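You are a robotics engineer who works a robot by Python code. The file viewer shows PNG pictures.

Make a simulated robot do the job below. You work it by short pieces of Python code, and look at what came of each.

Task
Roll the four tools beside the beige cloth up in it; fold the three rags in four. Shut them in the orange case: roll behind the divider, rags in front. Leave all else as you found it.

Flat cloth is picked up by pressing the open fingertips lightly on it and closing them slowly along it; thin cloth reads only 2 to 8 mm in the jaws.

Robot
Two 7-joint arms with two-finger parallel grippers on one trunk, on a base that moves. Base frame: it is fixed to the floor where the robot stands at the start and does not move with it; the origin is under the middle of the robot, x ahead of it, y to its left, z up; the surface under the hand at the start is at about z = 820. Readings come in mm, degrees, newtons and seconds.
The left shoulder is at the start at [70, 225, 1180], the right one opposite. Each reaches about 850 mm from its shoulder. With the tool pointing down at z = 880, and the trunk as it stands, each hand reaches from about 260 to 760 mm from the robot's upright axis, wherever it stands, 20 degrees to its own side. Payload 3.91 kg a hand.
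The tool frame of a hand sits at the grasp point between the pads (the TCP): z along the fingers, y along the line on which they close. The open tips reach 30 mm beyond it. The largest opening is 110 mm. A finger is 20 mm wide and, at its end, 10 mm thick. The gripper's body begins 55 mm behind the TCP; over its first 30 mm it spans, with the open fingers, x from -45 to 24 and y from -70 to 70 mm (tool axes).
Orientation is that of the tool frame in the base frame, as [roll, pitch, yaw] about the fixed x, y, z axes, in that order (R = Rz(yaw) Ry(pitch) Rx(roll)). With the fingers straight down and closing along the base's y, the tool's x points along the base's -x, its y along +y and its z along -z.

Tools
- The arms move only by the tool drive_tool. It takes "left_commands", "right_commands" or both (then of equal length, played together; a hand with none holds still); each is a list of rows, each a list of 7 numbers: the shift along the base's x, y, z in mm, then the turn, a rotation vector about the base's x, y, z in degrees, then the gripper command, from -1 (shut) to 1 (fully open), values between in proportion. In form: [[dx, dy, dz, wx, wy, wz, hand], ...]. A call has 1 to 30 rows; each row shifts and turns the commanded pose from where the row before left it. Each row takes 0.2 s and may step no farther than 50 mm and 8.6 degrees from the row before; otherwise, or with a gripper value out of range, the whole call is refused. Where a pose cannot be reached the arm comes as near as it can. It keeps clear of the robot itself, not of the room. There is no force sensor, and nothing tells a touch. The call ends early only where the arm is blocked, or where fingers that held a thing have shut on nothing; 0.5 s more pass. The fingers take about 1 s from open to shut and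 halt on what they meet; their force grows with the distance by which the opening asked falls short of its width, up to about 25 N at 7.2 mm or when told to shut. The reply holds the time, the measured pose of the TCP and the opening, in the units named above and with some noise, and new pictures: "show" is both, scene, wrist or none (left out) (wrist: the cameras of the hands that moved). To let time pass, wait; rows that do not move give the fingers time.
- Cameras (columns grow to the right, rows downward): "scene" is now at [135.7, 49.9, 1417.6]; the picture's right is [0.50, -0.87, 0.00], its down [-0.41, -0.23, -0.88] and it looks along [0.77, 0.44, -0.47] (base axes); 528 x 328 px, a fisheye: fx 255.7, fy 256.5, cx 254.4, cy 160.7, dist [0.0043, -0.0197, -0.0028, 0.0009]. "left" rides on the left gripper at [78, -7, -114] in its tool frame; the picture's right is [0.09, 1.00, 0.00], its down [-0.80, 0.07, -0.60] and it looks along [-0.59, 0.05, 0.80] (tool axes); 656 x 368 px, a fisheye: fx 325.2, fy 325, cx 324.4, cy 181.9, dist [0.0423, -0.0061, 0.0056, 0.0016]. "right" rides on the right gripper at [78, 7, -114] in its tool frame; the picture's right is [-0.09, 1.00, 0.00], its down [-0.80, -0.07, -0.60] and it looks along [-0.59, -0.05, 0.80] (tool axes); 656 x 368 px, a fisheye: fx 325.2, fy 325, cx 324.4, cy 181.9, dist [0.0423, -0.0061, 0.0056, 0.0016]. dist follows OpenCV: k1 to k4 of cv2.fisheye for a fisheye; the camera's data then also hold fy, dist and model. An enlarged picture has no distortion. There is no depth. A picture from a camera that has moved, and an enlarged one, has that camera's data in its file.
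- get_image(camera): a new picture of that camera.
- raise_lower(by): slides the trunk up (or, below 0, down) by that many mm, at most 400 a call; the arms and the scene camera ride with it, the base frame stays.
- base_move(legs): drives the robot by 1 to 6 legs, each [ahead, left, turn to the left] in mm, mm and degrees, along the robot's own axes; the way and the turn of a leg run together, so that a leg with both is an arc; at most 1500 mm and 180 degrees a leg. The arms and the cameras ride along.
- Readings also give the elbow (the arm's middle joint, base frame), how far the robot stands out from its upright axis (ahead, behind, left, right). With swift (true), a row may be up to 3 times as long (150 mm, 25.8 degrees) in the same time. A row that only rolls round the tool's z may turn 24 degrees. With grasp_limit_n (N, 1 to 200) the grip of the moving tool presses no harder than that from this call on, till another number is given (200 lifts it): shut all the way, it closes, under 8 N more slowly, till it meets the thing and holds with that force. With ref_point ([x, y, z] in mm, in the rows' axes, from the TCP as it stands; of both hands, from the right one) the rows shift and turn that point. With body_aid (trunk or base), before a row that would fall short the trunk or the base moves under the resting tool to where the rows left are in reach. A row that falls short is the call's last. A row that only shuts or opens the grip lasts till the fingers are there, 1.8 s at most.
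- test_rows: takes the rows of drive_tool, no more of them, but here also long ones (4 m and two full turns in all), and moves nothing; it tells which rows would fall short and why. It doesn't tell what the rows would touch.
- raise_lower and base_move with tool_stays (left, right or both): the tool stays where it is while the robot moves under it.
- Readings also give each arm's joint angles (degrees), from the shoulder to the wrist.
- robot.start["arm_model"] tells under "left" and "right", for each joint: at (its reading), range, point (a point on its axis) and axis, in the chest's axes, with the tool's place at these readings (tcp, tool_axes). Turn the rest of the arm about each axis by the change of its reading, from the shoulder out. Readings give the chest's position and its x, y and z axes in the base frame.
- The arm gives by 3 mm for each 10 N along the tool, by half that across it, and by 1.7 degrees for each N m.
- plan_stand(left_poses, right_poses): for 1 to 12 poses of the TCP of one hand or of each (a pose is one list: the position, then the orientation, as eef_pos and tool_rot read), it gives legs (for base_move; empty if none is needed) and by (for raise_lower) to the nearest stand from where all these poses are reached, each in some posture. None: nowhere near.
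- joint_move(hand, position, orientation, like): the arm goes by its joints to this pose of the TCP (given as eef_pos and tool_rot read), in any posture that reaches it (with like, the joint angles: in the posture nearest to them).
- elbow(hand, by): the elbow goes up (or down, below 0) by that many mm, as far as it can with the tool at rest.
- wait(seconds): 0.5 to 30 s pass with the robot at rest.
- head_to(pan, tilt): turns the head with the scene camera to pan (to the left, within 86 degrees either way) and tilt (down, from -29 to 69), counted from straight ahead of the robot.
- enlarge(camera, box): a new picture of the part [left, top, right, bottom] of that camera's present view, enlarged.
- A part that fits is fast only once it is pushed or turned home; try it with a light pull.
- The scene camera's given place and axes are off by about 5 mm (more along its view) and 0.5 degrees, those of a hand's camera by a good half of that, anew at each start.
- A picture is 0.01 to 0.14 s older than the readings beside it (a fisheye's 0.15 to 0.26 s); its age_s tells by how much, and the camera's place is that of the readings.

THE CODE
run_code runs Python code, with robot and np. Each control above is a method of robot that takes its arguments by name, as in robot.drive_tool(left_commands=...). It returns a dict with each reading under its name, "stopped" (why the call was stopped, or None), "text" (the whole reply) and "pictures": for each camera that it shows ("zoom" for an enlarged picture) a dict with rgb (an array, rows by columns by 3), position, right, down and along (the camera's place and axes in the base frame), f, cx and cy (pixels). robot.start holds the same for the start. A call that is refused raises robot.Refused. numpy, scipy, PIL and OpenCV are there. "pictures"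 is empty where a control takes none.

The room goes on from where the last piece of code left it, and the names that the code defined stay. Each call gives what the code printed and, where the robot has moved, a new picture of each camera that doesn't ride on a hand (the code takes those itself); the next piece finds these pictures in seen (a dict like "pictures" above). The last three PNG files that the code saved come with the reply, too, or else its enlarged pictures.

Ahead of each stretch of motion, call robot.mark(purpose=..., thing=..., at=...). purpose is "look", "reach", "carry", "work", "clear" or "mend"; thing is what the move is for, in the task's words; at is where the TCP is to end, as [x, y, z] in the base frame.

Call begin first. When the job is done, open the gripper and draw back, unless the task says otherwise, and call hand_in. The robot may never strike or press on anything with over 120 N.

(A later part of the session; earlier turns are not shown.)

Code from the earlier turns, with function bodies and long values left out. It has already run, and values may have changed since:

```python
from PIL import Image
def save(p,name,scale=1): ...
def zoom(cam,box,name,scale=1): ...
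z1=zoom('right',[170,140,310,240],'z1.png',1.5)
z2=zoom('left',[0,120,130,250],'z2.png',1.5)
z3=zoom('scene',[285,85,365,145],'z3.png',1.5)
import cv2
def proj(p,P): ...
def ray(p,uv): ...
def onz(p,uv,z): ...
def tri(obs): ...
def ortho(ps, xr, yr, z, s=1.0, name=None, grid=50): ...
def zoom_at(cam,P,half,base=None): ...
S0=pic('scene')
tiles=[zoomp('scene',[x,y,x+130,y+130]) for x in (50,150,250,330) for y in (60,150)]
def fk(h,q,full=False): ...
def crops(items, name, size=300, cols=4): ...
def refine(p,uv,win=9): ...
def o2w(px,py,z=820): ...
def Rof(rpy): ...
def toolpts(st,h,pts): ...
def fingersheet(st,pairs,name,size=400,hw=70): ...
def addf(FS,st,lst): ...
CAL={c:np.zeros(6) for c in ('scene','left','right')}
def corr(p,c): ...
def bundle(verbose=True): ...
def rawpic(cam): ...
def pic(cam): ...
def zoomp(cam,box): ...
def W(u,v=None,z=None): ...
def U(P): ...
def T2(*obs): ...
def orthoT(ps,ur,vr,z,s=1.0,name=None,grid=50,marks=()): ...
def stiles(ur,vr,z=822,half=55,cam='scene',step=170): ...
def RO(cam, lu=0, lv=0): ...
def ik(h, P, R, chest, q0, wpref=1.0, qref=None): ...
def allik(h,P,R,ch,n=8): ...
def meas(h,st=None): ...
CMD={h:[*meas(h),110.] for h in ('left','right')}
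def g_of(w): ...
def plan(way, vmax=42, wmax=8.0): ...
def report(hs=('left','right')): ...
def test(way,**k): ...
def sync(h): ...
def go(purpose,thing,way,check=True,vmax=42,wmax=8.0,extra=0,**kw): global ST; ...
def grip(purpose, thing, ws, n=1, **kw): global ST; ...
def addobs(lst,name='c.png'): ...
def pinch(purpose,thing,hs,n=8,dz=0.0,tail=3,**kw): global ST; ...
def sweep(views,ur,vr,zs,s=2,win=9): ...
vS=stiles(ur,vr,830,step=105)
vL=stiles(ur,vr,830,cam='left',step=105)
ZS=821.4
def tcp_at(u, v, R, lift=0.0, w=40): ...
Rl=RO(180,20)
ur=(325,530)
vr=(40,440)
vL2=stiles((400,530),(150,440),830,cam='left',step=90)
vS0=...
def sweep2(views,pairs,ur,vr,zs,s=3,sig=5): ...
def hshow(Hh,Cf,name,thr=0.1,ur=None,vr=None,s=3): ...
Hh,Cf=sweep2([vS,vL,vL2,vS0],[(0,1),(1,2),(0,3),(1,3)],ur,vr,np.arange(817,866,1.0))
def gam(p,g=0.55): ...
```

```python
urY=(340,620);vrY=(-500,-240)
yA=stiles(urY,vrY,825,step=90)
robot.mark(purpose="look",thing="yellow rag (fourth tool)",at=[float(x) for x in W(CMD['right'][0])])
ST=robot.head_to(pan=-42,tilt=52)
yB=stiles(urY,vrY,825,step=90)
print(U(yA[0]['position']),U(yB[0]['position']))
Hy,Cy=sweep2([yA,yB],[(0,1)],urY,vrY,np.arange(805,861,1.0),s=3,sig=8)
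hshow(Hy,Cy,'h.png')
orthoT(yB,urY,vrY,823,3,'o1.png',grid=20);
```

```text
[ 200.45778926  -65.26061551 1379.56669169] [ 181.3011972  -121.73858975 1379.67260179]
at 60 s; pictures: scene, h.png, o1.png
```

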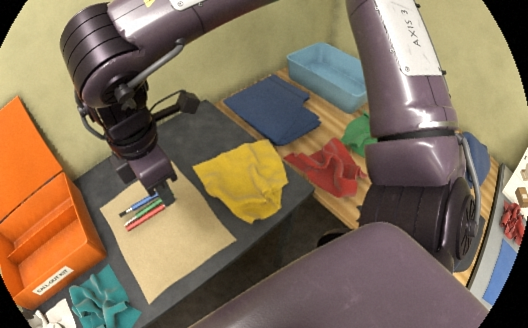

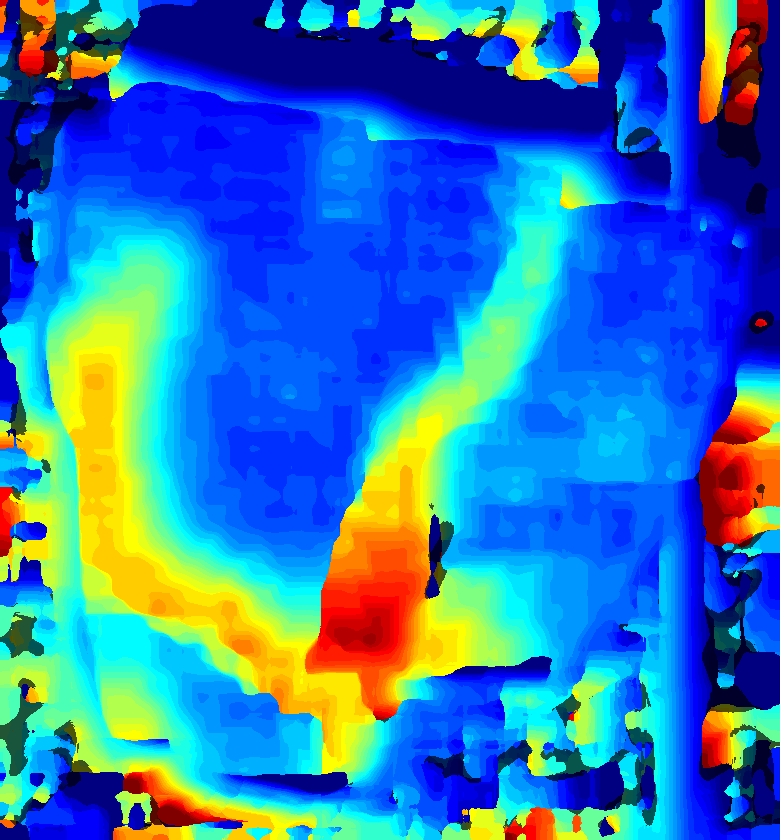

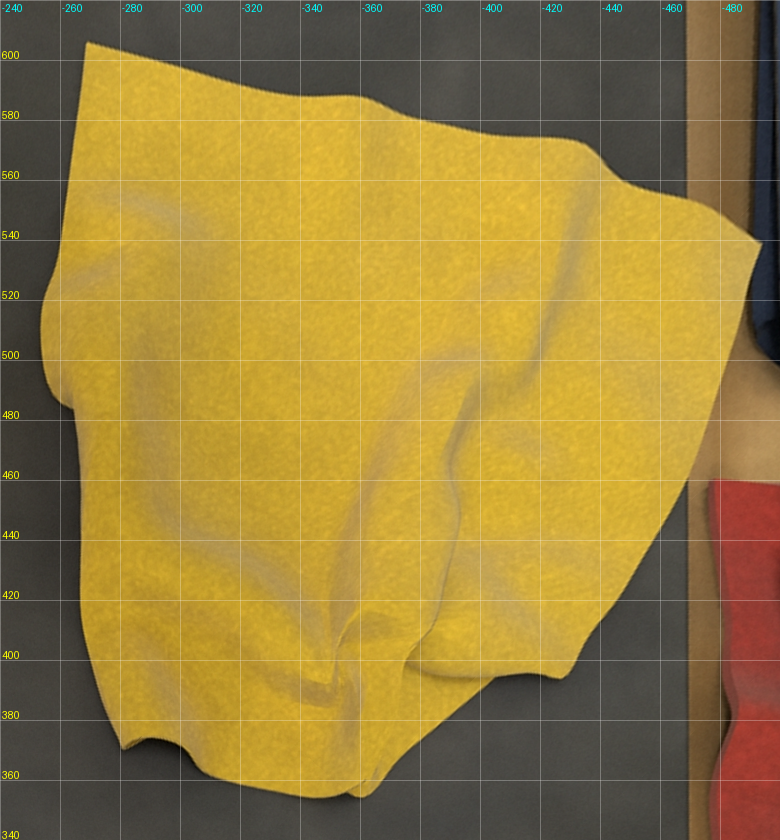

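```python
y0R=[None,corr(z1,CAL['right'])];y0S=[None,corr(z3,CAL['scene'])];y0L=[None,corr(z2,CAL['left'])]
print([U(y[1]['position']).round() for y in (y0R,y0S,y0L)])
H0,C0=sweep2([y0R,y0S,y0L],[(0,1),(0,1),(0,2)],(590,800),(-460,-230),np.arange(815,871,1.0),s=3,sig=6)
hshow(H0,C0,'h.png')
orthoT(y0R[1:],(590,800),(-460,-230),835,3,'o1.png',grid=20);
save(gam(zoom_at('scene',W(450,-280,830),30),0.8),'z1.png',2)
```

```text
[array([ 302.,   -4., 1401.]), array([ 135.,  -21., 1379.]), array([ 376.,  335., 1269.])]
at 60 s; pictures: h.png, o1.png, z1.png
```

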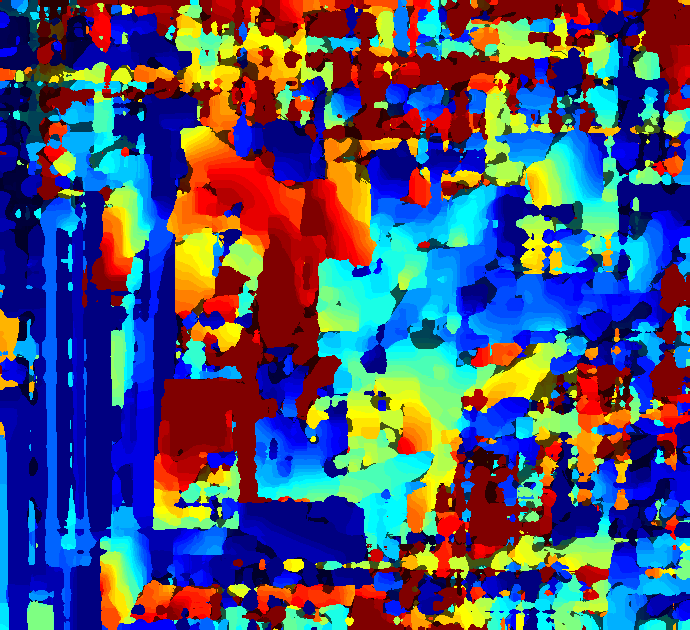

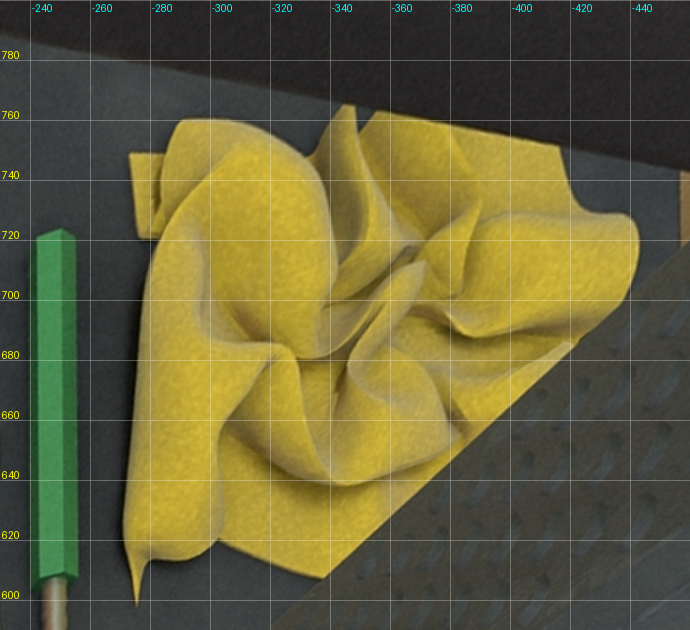

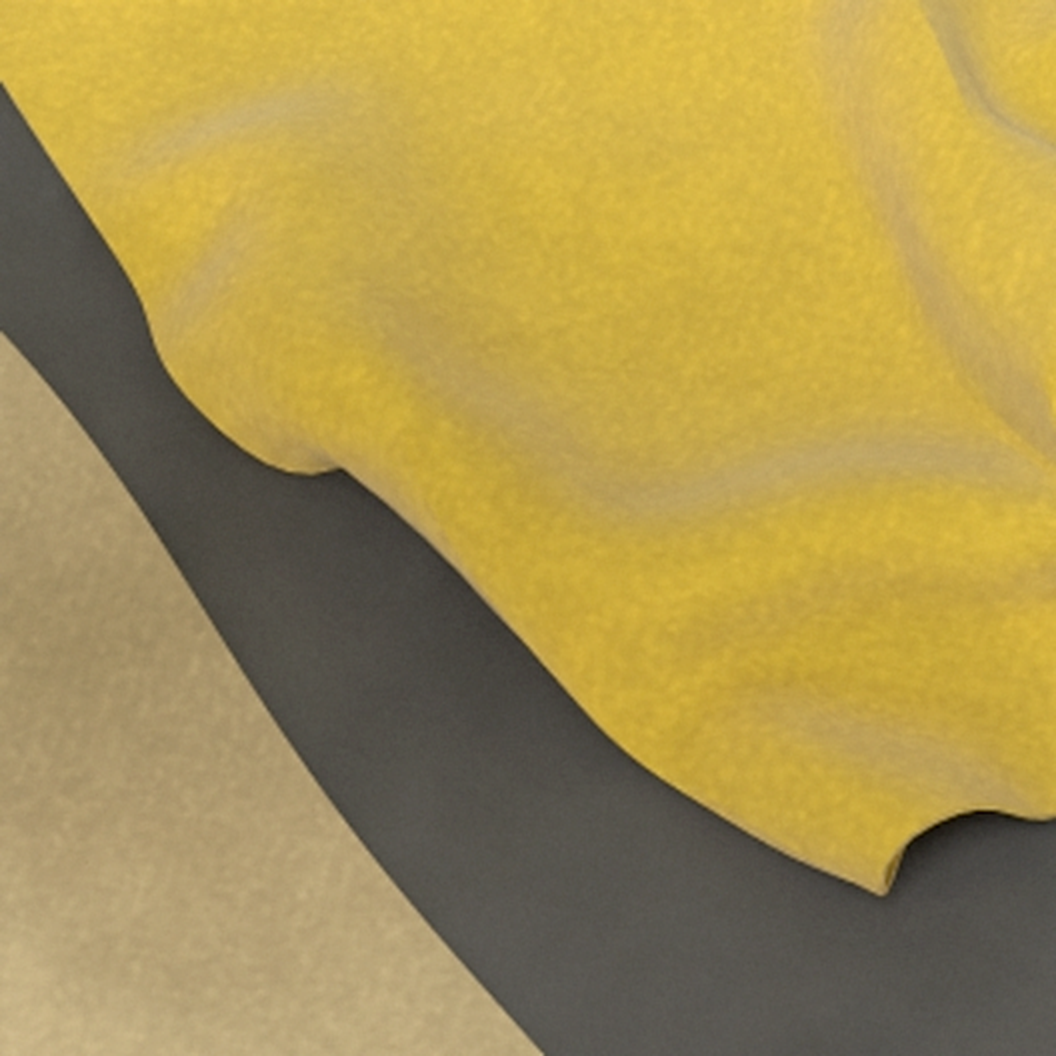

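```python
CMD['left'][0]=CMD['left'][0]+[-1.5,0,0.5]
robot.mark(purpose="look",thing="teal rag (fourth tool)",at=[float(x) for x in W(CMD['left'][0])])
ST=robot.head_to(pan=10,tilt=56)
go('reach','teal rag',{'left':[((478,340,912),Rl,40,30),((478,120,912),Rl,38),(tcp_at(494,85,Rl,22),Rl,38,25)]})
orthoT(stiles((440,530),(30,170),822,cam='left',step=90),(420,540),(30,170),821,6,'o1.png',grid=20);
save(pic('left'),'r.png',1.5)
```

```text
10 rows: every row is in reach
left: at [482.3  83.9 875.5] err [-1.5 -1.1  0.7] roterr [-0.1  0.1  0.2] width 37.2 q [91, 48, -103, 127, -76, -26, 167] elbow [ 349.  363. 1181.]
t 64.2 chest z 1180.4 stopped: None
at 64 s; pictures: scene, o1.png, r.png
```

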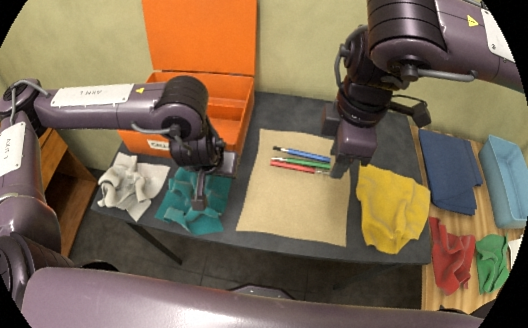

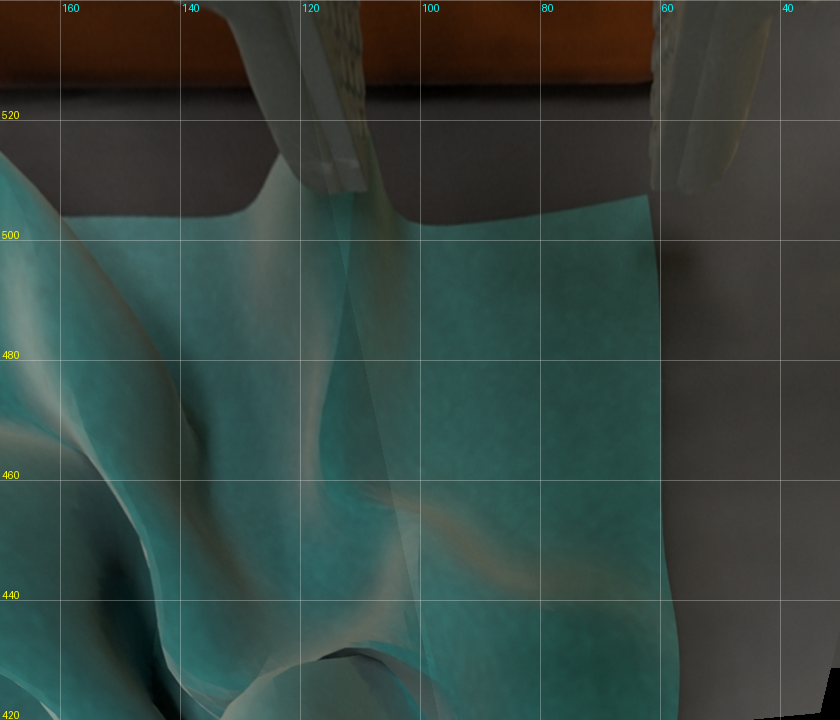

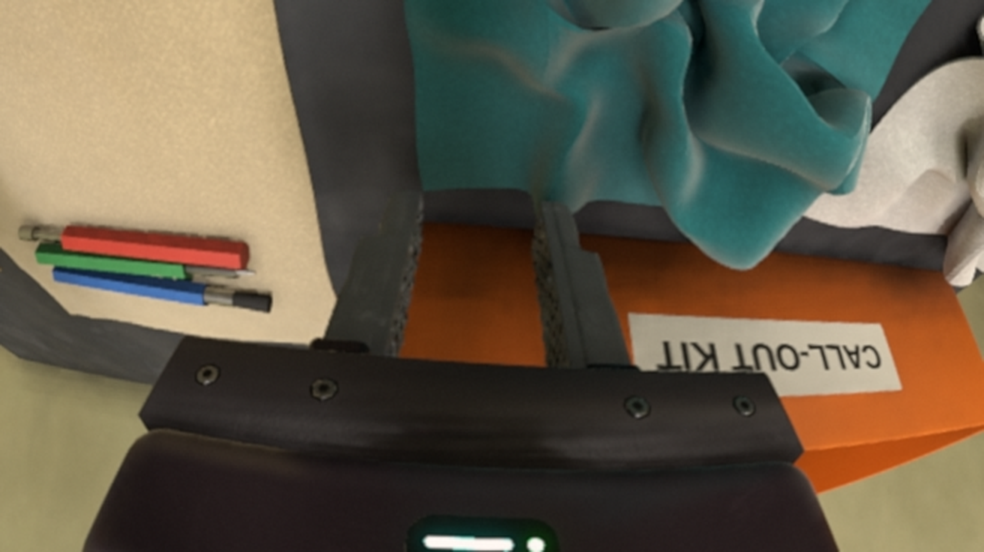

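```python
CMD['left'][0]=CMD['left'][0]+[-1.0,-0.8,0.6]
go('reach','teal rag',{'left':[(tcp_at(491,112,Rl,27),Rl,44,20),(tcp_at(490,112,Rl,8),Rl,44,15),(tcp_at(490,112,Rl,-1.8),Rl,44,7)]})
pinch('reach','teal rag',['left'],n=8)
save(pic('left'),'r.png',1.5)
```

```text
5 rows: every row is in reach
left: at [479.4 112.1 853.6] err [-0.3  0.1  2.6] roterr [-0.2 -0.1  0.2] width 44.1 q [88, 54, -104, 127, -71, -30, 159] elbow [ 323.  387. 1169.]
t 65.5 chest z 1180.5 stopped: None
left: at [479.7 111.2 853.6] err [ 0.  -0.8  2.6] roterr [-0.1 -0.6  0.4] width 2.7 q [88, 54, -104, 127, -71, -30, 159] elbow [ 324.  386. 1168.]
t 69.3 chest z 1180.3 stopped: None
at 69 s; pictures: scene, r.png
```

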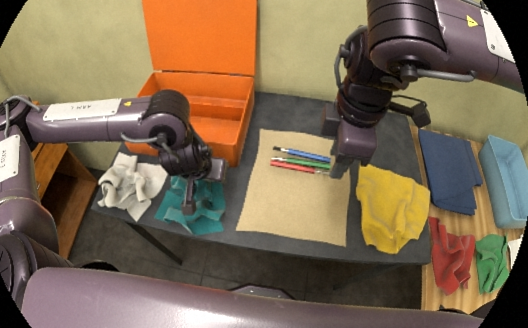

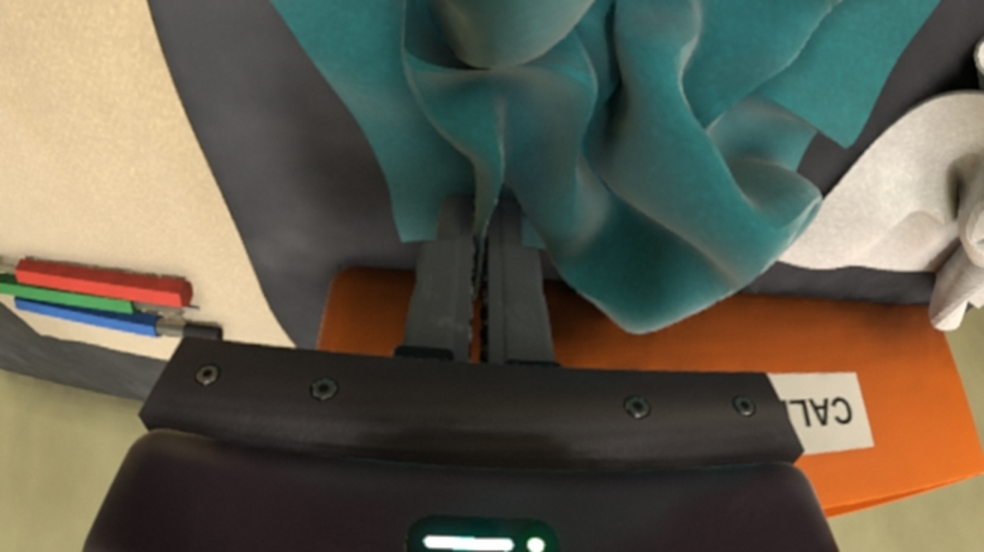

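```python
go('look','teal rag (fourth tool under it)',{'left':[((474,116,880),RO(178,18),0,10),((445,175,1000),RO(140,0),0,22)]})
save(zoom_at('scene',W(440,140,870),50),'z1.png',2)
save(pic('left'),'r.png',1.5)
```

```text
10 rows: every row is in reach
left: at [ 444.4  175.3 1000.6] err [-0.6  0.3  0.6] roterr [-0.1  0.1 -0. ] width 2.7 q [135, 58, -124, 128, -81, 21, 114] elbow [ 262.  401. 1294.]
t 71.9 chest z 1180.0 stopped: None
at 73 s; pictures: scene, z1.png, r.png
```

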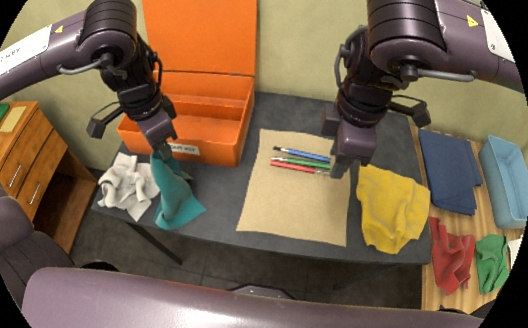

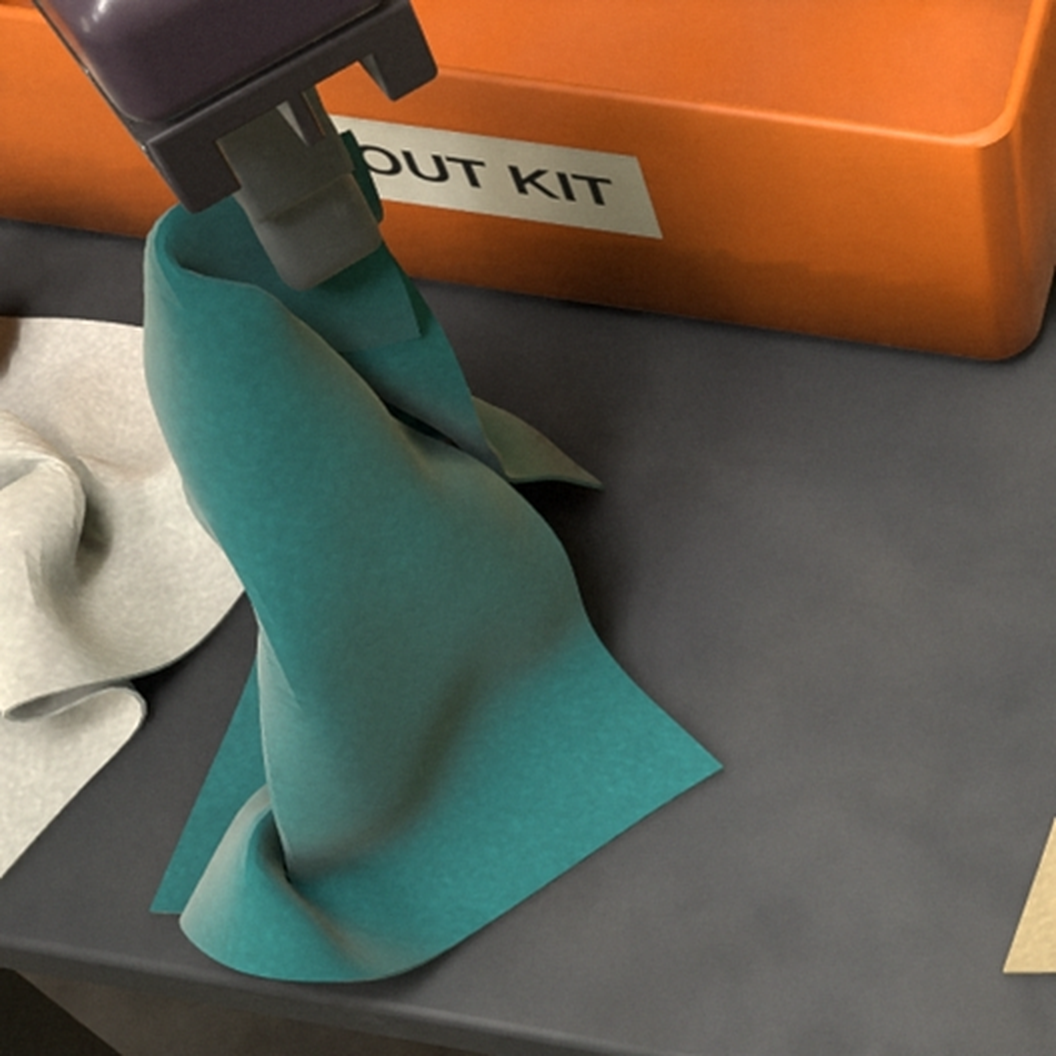

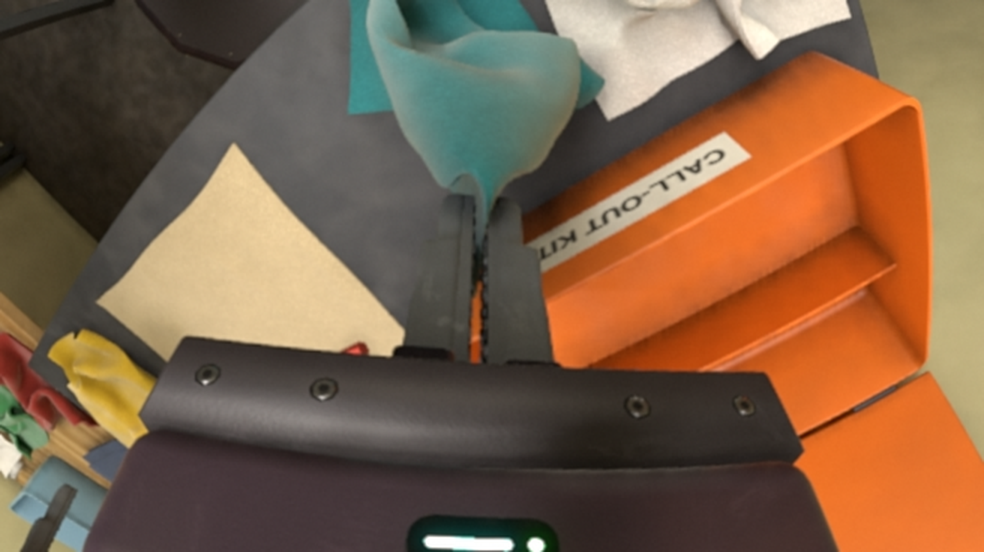

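```python
orthoT(stiles((325,540),(20,300),822,step=140),(325,540),(20,300),821,3.5,'o1.png',grid=20);
orthoT(stiles((325,540),(20,300),822,cam='left',step=140),(325,540),(20,300),821,3.5,'o2.png',grid=20);
save(gam(pic('right'),0.8),'r.png',1.5)
```

```text
at 73 s; pictures: o1.png, o2.png, r.png
```

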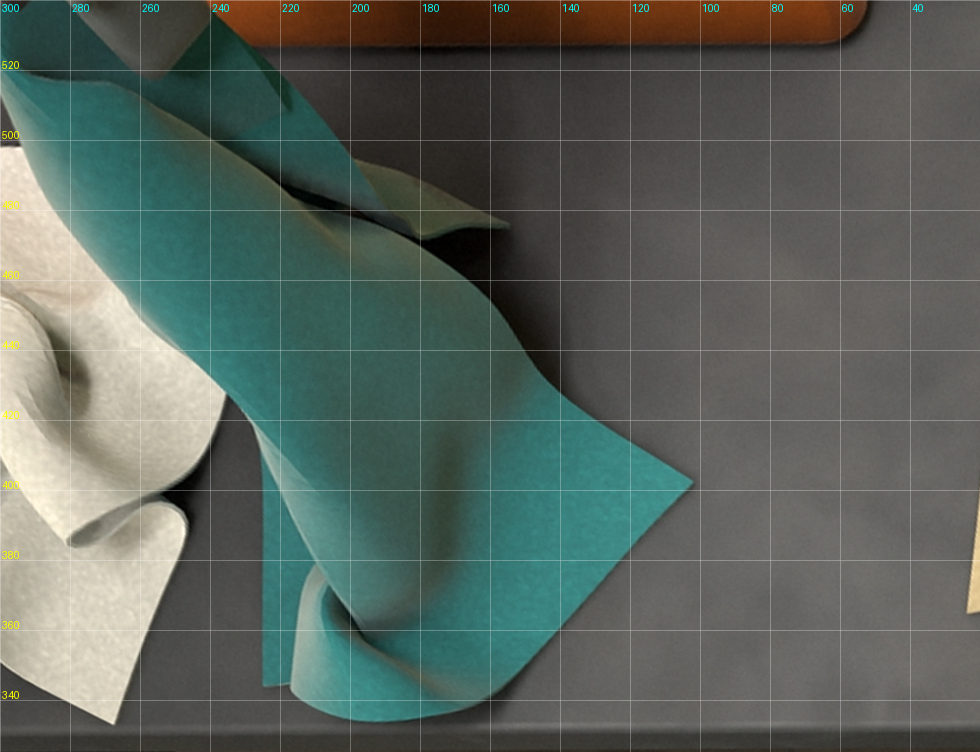

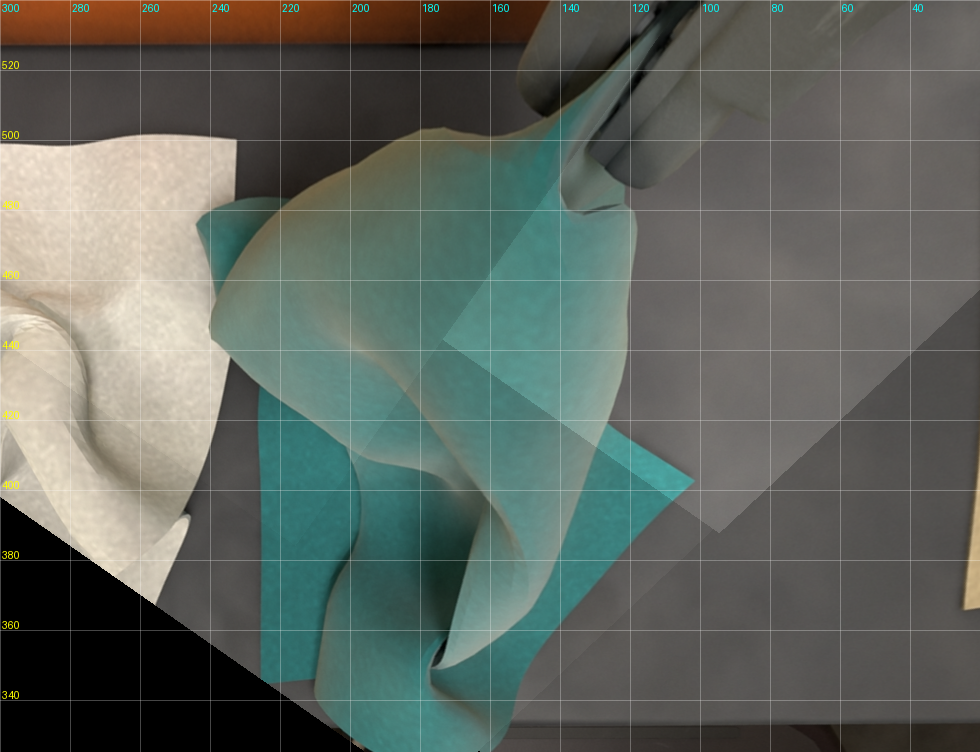

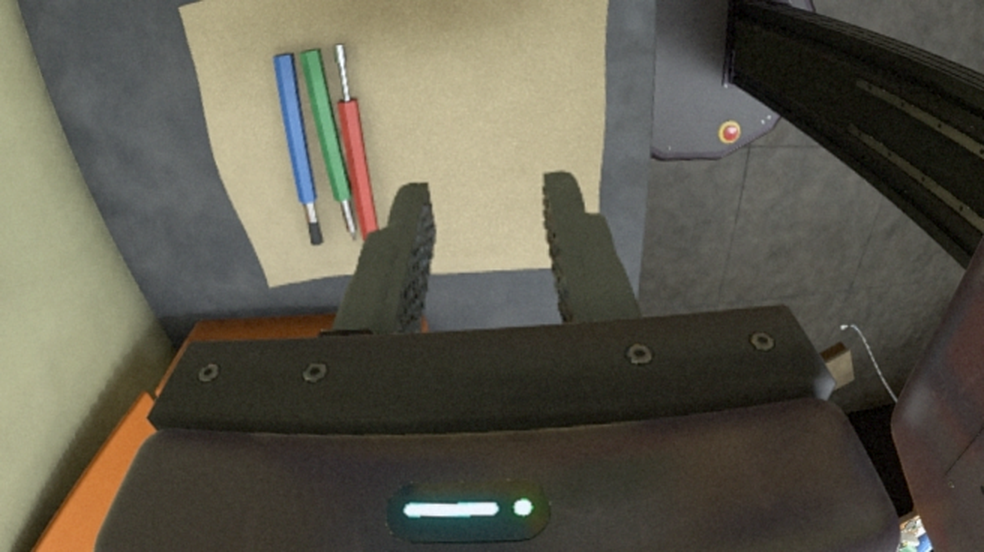

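```python
Rb=RO(165,15)
go('carry','teal rag',{'left':[((465,125,935),RO(155,8),0,25),(tcp_at(482,75,Rb,10),Rb,0,20)]})
grip('clear','teal rag',{'left':40})
go('reach','white rag',{'left':[((470,85,915),RO(168,18),40,22),((474,350,915),Rl,44),(tcp_at(498,385,Rl,25),Rl,44,25)]})
orthoT(stiles((325,540),(20,440),822,step=140),(325,540),(20,440),821,3,'o1.png',grid=20);
orthoT(stiles((430,540),(230,440),825,cam='left',step=105),(400,540),(230,440),821,5,'o2.png',grid=20);
```

```text
8 rows: every row is in reach
left: at [474.1  75.7 863.3] err [-0.1  0.7 -1. ] roterr [-0.1  0.2  0.1] width 2.7 q [108, 40, -122, 125, -63, -16, 156] elbow [ 367.  333. 1242.]
t 75.5 chest z 1179.7 stopped: None
left: at [474.   75.5 864. ] err [-0.2  0.5 -0.3] roterr [-0.  -0.2  0.1] width 39.5 q [108, 40, -122, 126, -63, -16, 157] elbow [ 366.  332. 1243.]
t 76.6 chest z 1179.7 stopped: None
12 rows: every row is in reach
left: at [487.8 385.  877.5] err [ 0.  -0.  -0.3] roterr [ 0.1 -0.1  0.2] width 43.3 q [114, 97, -121, 112, -64, -11, 102] elbow [ 118.  454. 1162.]
t 80.2 chest z 1179.0 stopped: None
at 80 s; pictures: scene, o1.png, o2.png
```

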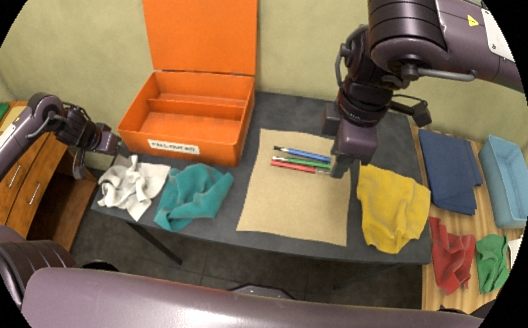

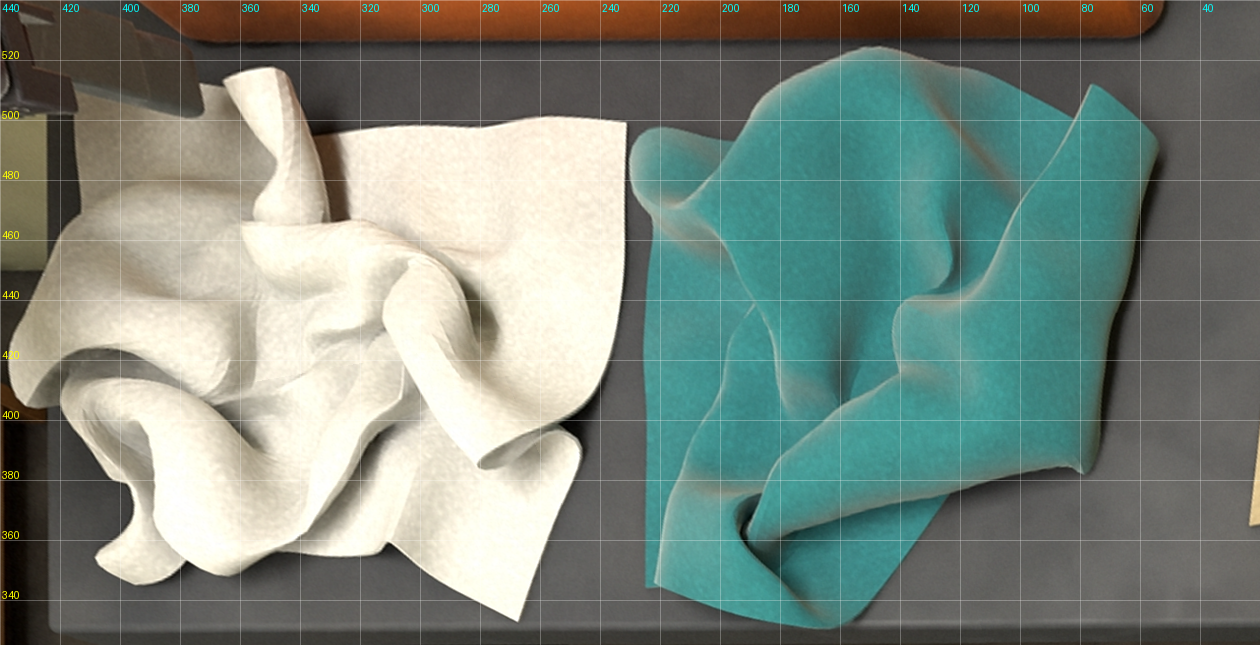

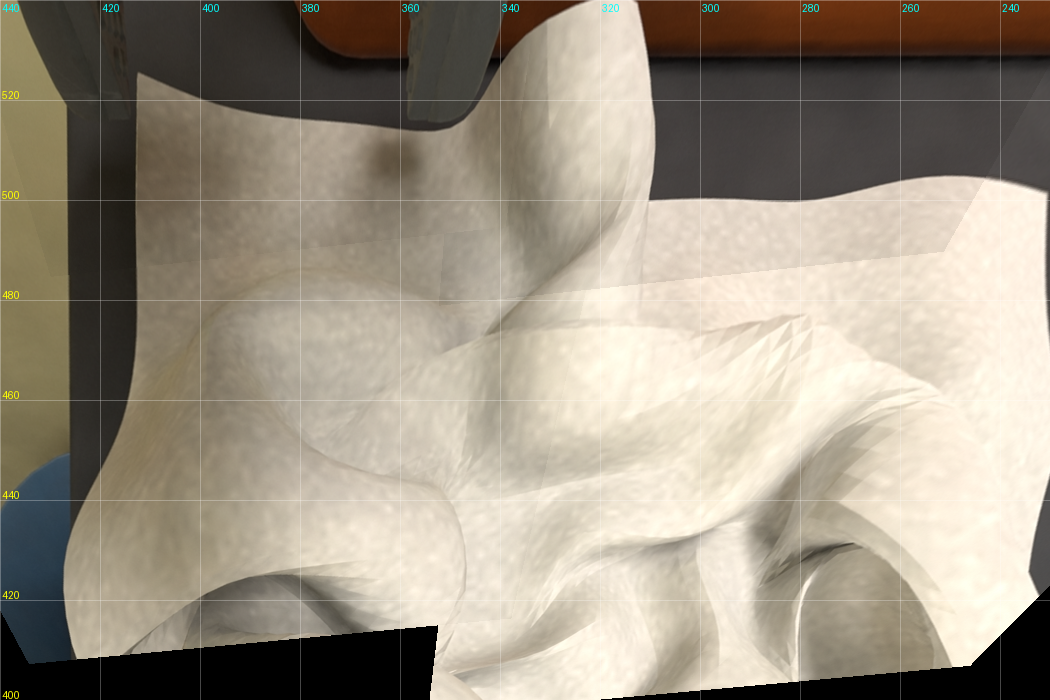

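```python
go('look','white rag (fourth tool under it)',{'left':[(tcp_at(474,372,Rl,26),Rl,30,15),(tcp_at(470,372,Rl,9),Rl,30,6)]})
save(pic('left'),'r.png',1.5)
```

```text
5 rows: every row is in reach
left: at [460.  371.4 861.6] err [ 0.3 -0.6 -0.2] roterr [0.  0.  0.2] width 30.4 q [111, 102, -122, 117, -62, -14, 102] elbow [  95.  451. 1154.]
t 81.7 chest z 1179.0 stopped: None
at 82 s; pictures: scene, r.png
```

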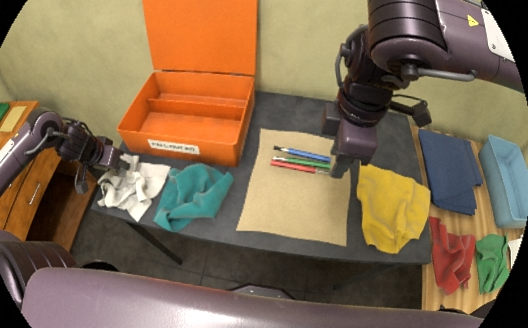

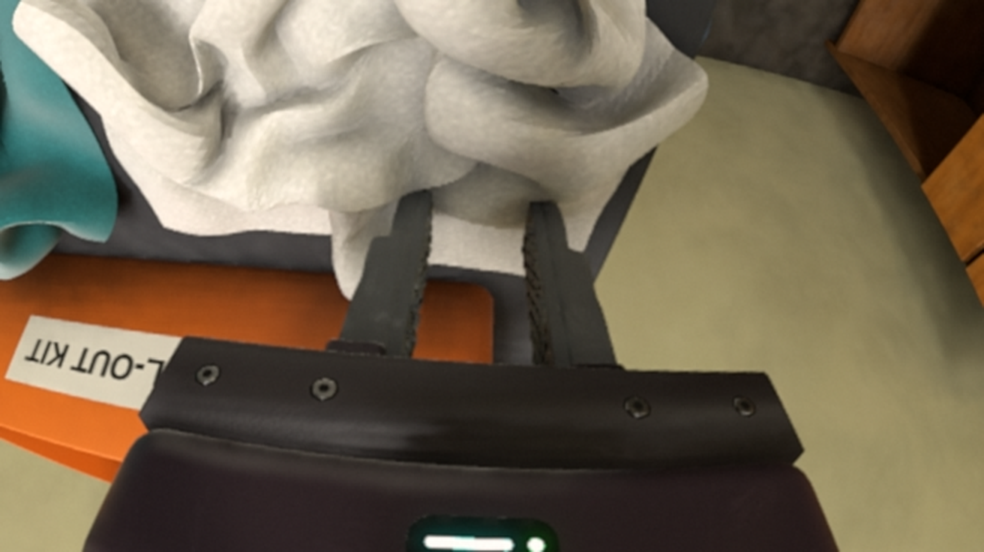

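```python
go('look','fourth tool (inside the case?)',{'left':[((452,372,915),Rl,34,25),((540,320,1020),RO(135,10),40),((650,230,1060),RO(90,0),40)]})
save(gam(pic('left'),0.8),'r.png',1.8)
```

```text
14 rows: left hand would fall short: row 14 (row 14: joint 2, 5 at its end (1 is at the shoulder); short by 9.0 mm and 4.0 degrees; another posture of the arm reaches the last pose; with body_aid the robot looks for a place from which the rows are in reach)
Traceback (most recent call last):
  File "code46", line 2, in <module>
    go('look','fourth tool (inside the case?)',{'left':[((452,372,915),Rl,34,25),((540,320,1020),RO(135,10),40),((650,230,1060),RO(90,0),40)]})
    ~~^^^^^^^^^^^^^^^^^^^^^^^^^^^^^^^^^^^^^^^^^^^^^^^^^^^^^^^^^^^^^^^^^^^^^^^^^^^^^^^^^^^^^^^^^^^^^^^^^^^^^^^^^^^^^^^^^^^^^^^^^^^^^^^^^^^^^^^^^
  File "code15", line 63, in go
    if check and not test(way,vmax=vmax,wmax=wmax): raise RuntimeError('out of reach')
                                                    ^^^^^^^^^^^^^^^^^^^^^^^^^^^^^^^^^^
RuntimeError: out of reach
at 82 s; pictures: scene
```

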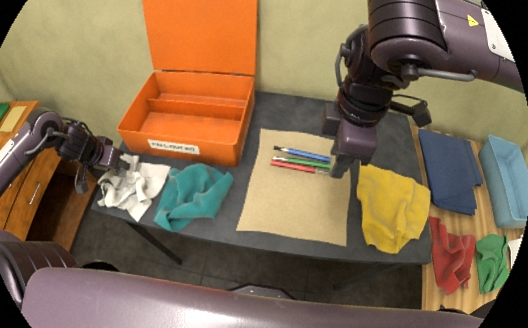

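```python
go('look','fourth tool (inside the case?)',{'left':[((452,372,915),Rl,34,25),((540,320,1000),RO(135,18),40),((685,240,1015),RO(90,18),40)]})
save(gam(pic('left'),0.8),'r.png',1.8)
```

```text
14 rows: every row is in reach
left: at [ 684.6  240.  1014.6] err [-0.4  0.  -0.4] roterr [-0.3 -0.  -0. ] width 39.5 q [118, 45, -117, 80, -71, 10, 35] elbow [ 334.  355. 1275.]
t 85.3 chest z 1179.3 stopped: None
at 85 s; pictures: scene, r.png
```

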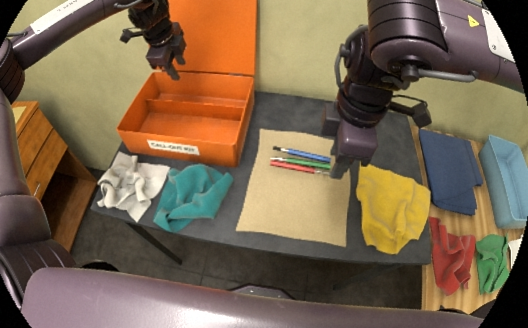

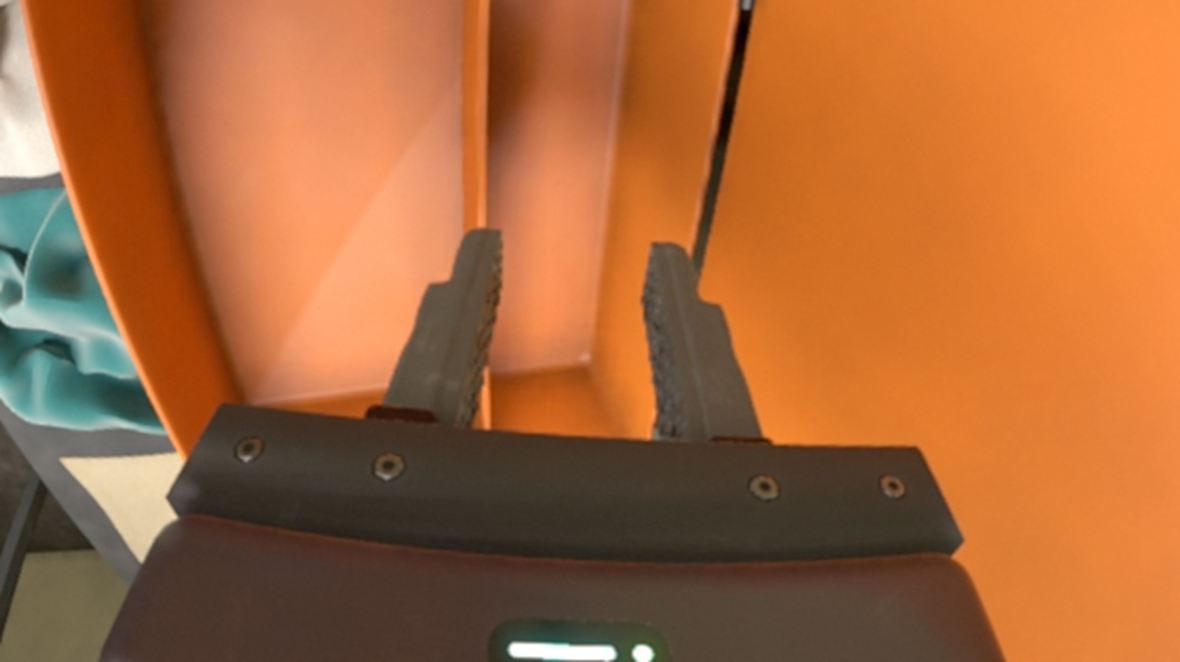

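```python
Rr=RO(-90)
go('look','yellow rag (fourth tool in its fold?)',{'right':[((480,-270,905),Rr,36),(tcp_at(484,-279,Rr,26),Rr,36,20),(tcp_at(484,-279,Rr,9),Rr,36,6)]})
save(pic('right'),'r.png',1.5)
```

```text
9 rows: every row is in reach
right: at [ 483.4 -278.3  860.5] err [-0.6  0.7  0.1] roterr [-0.1 -0.2  0. ] width 36.1 q [110, 47, -125, 116, -66, 3, 66] elbow [ 343. -503. 1242.]
t 87.6 chest z 1179.9 stopped: None
at 88 s; pictures: scene, r.png
```

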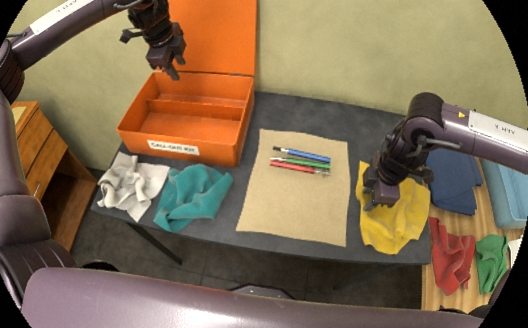

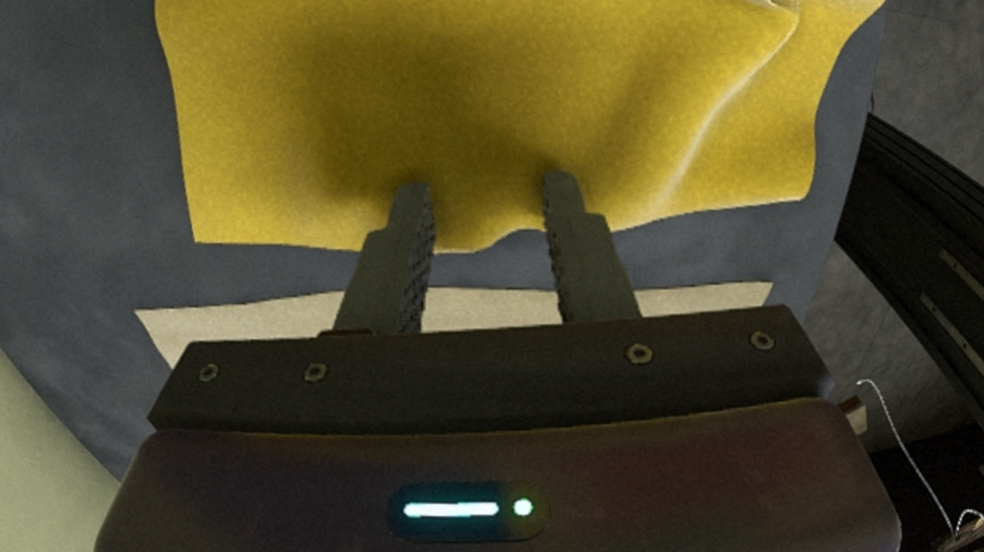

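```python
print(robot.start['pictures']['scene']['rgb'].shape)
p0=robot.start['pictures']['scene']; save(p0,'s0.png',2.5)
t=tiles
sheet=Image.new('RGB',(4*400,2*400))
for i,q in enumerate(t): sheet.paste(Image.fromarray(gam(q,0.7)['rgb']).resize((400,400)),((i//2)*400,(i%2)*400))
sheet.save('t.png')
save(gam(zoomp('scene',[60,190,400,328]),0.5),'z1.png',2)
```

```text
(328, 528, 3)
at 88 s; pictures: s0.png, t.png, z1.png
```

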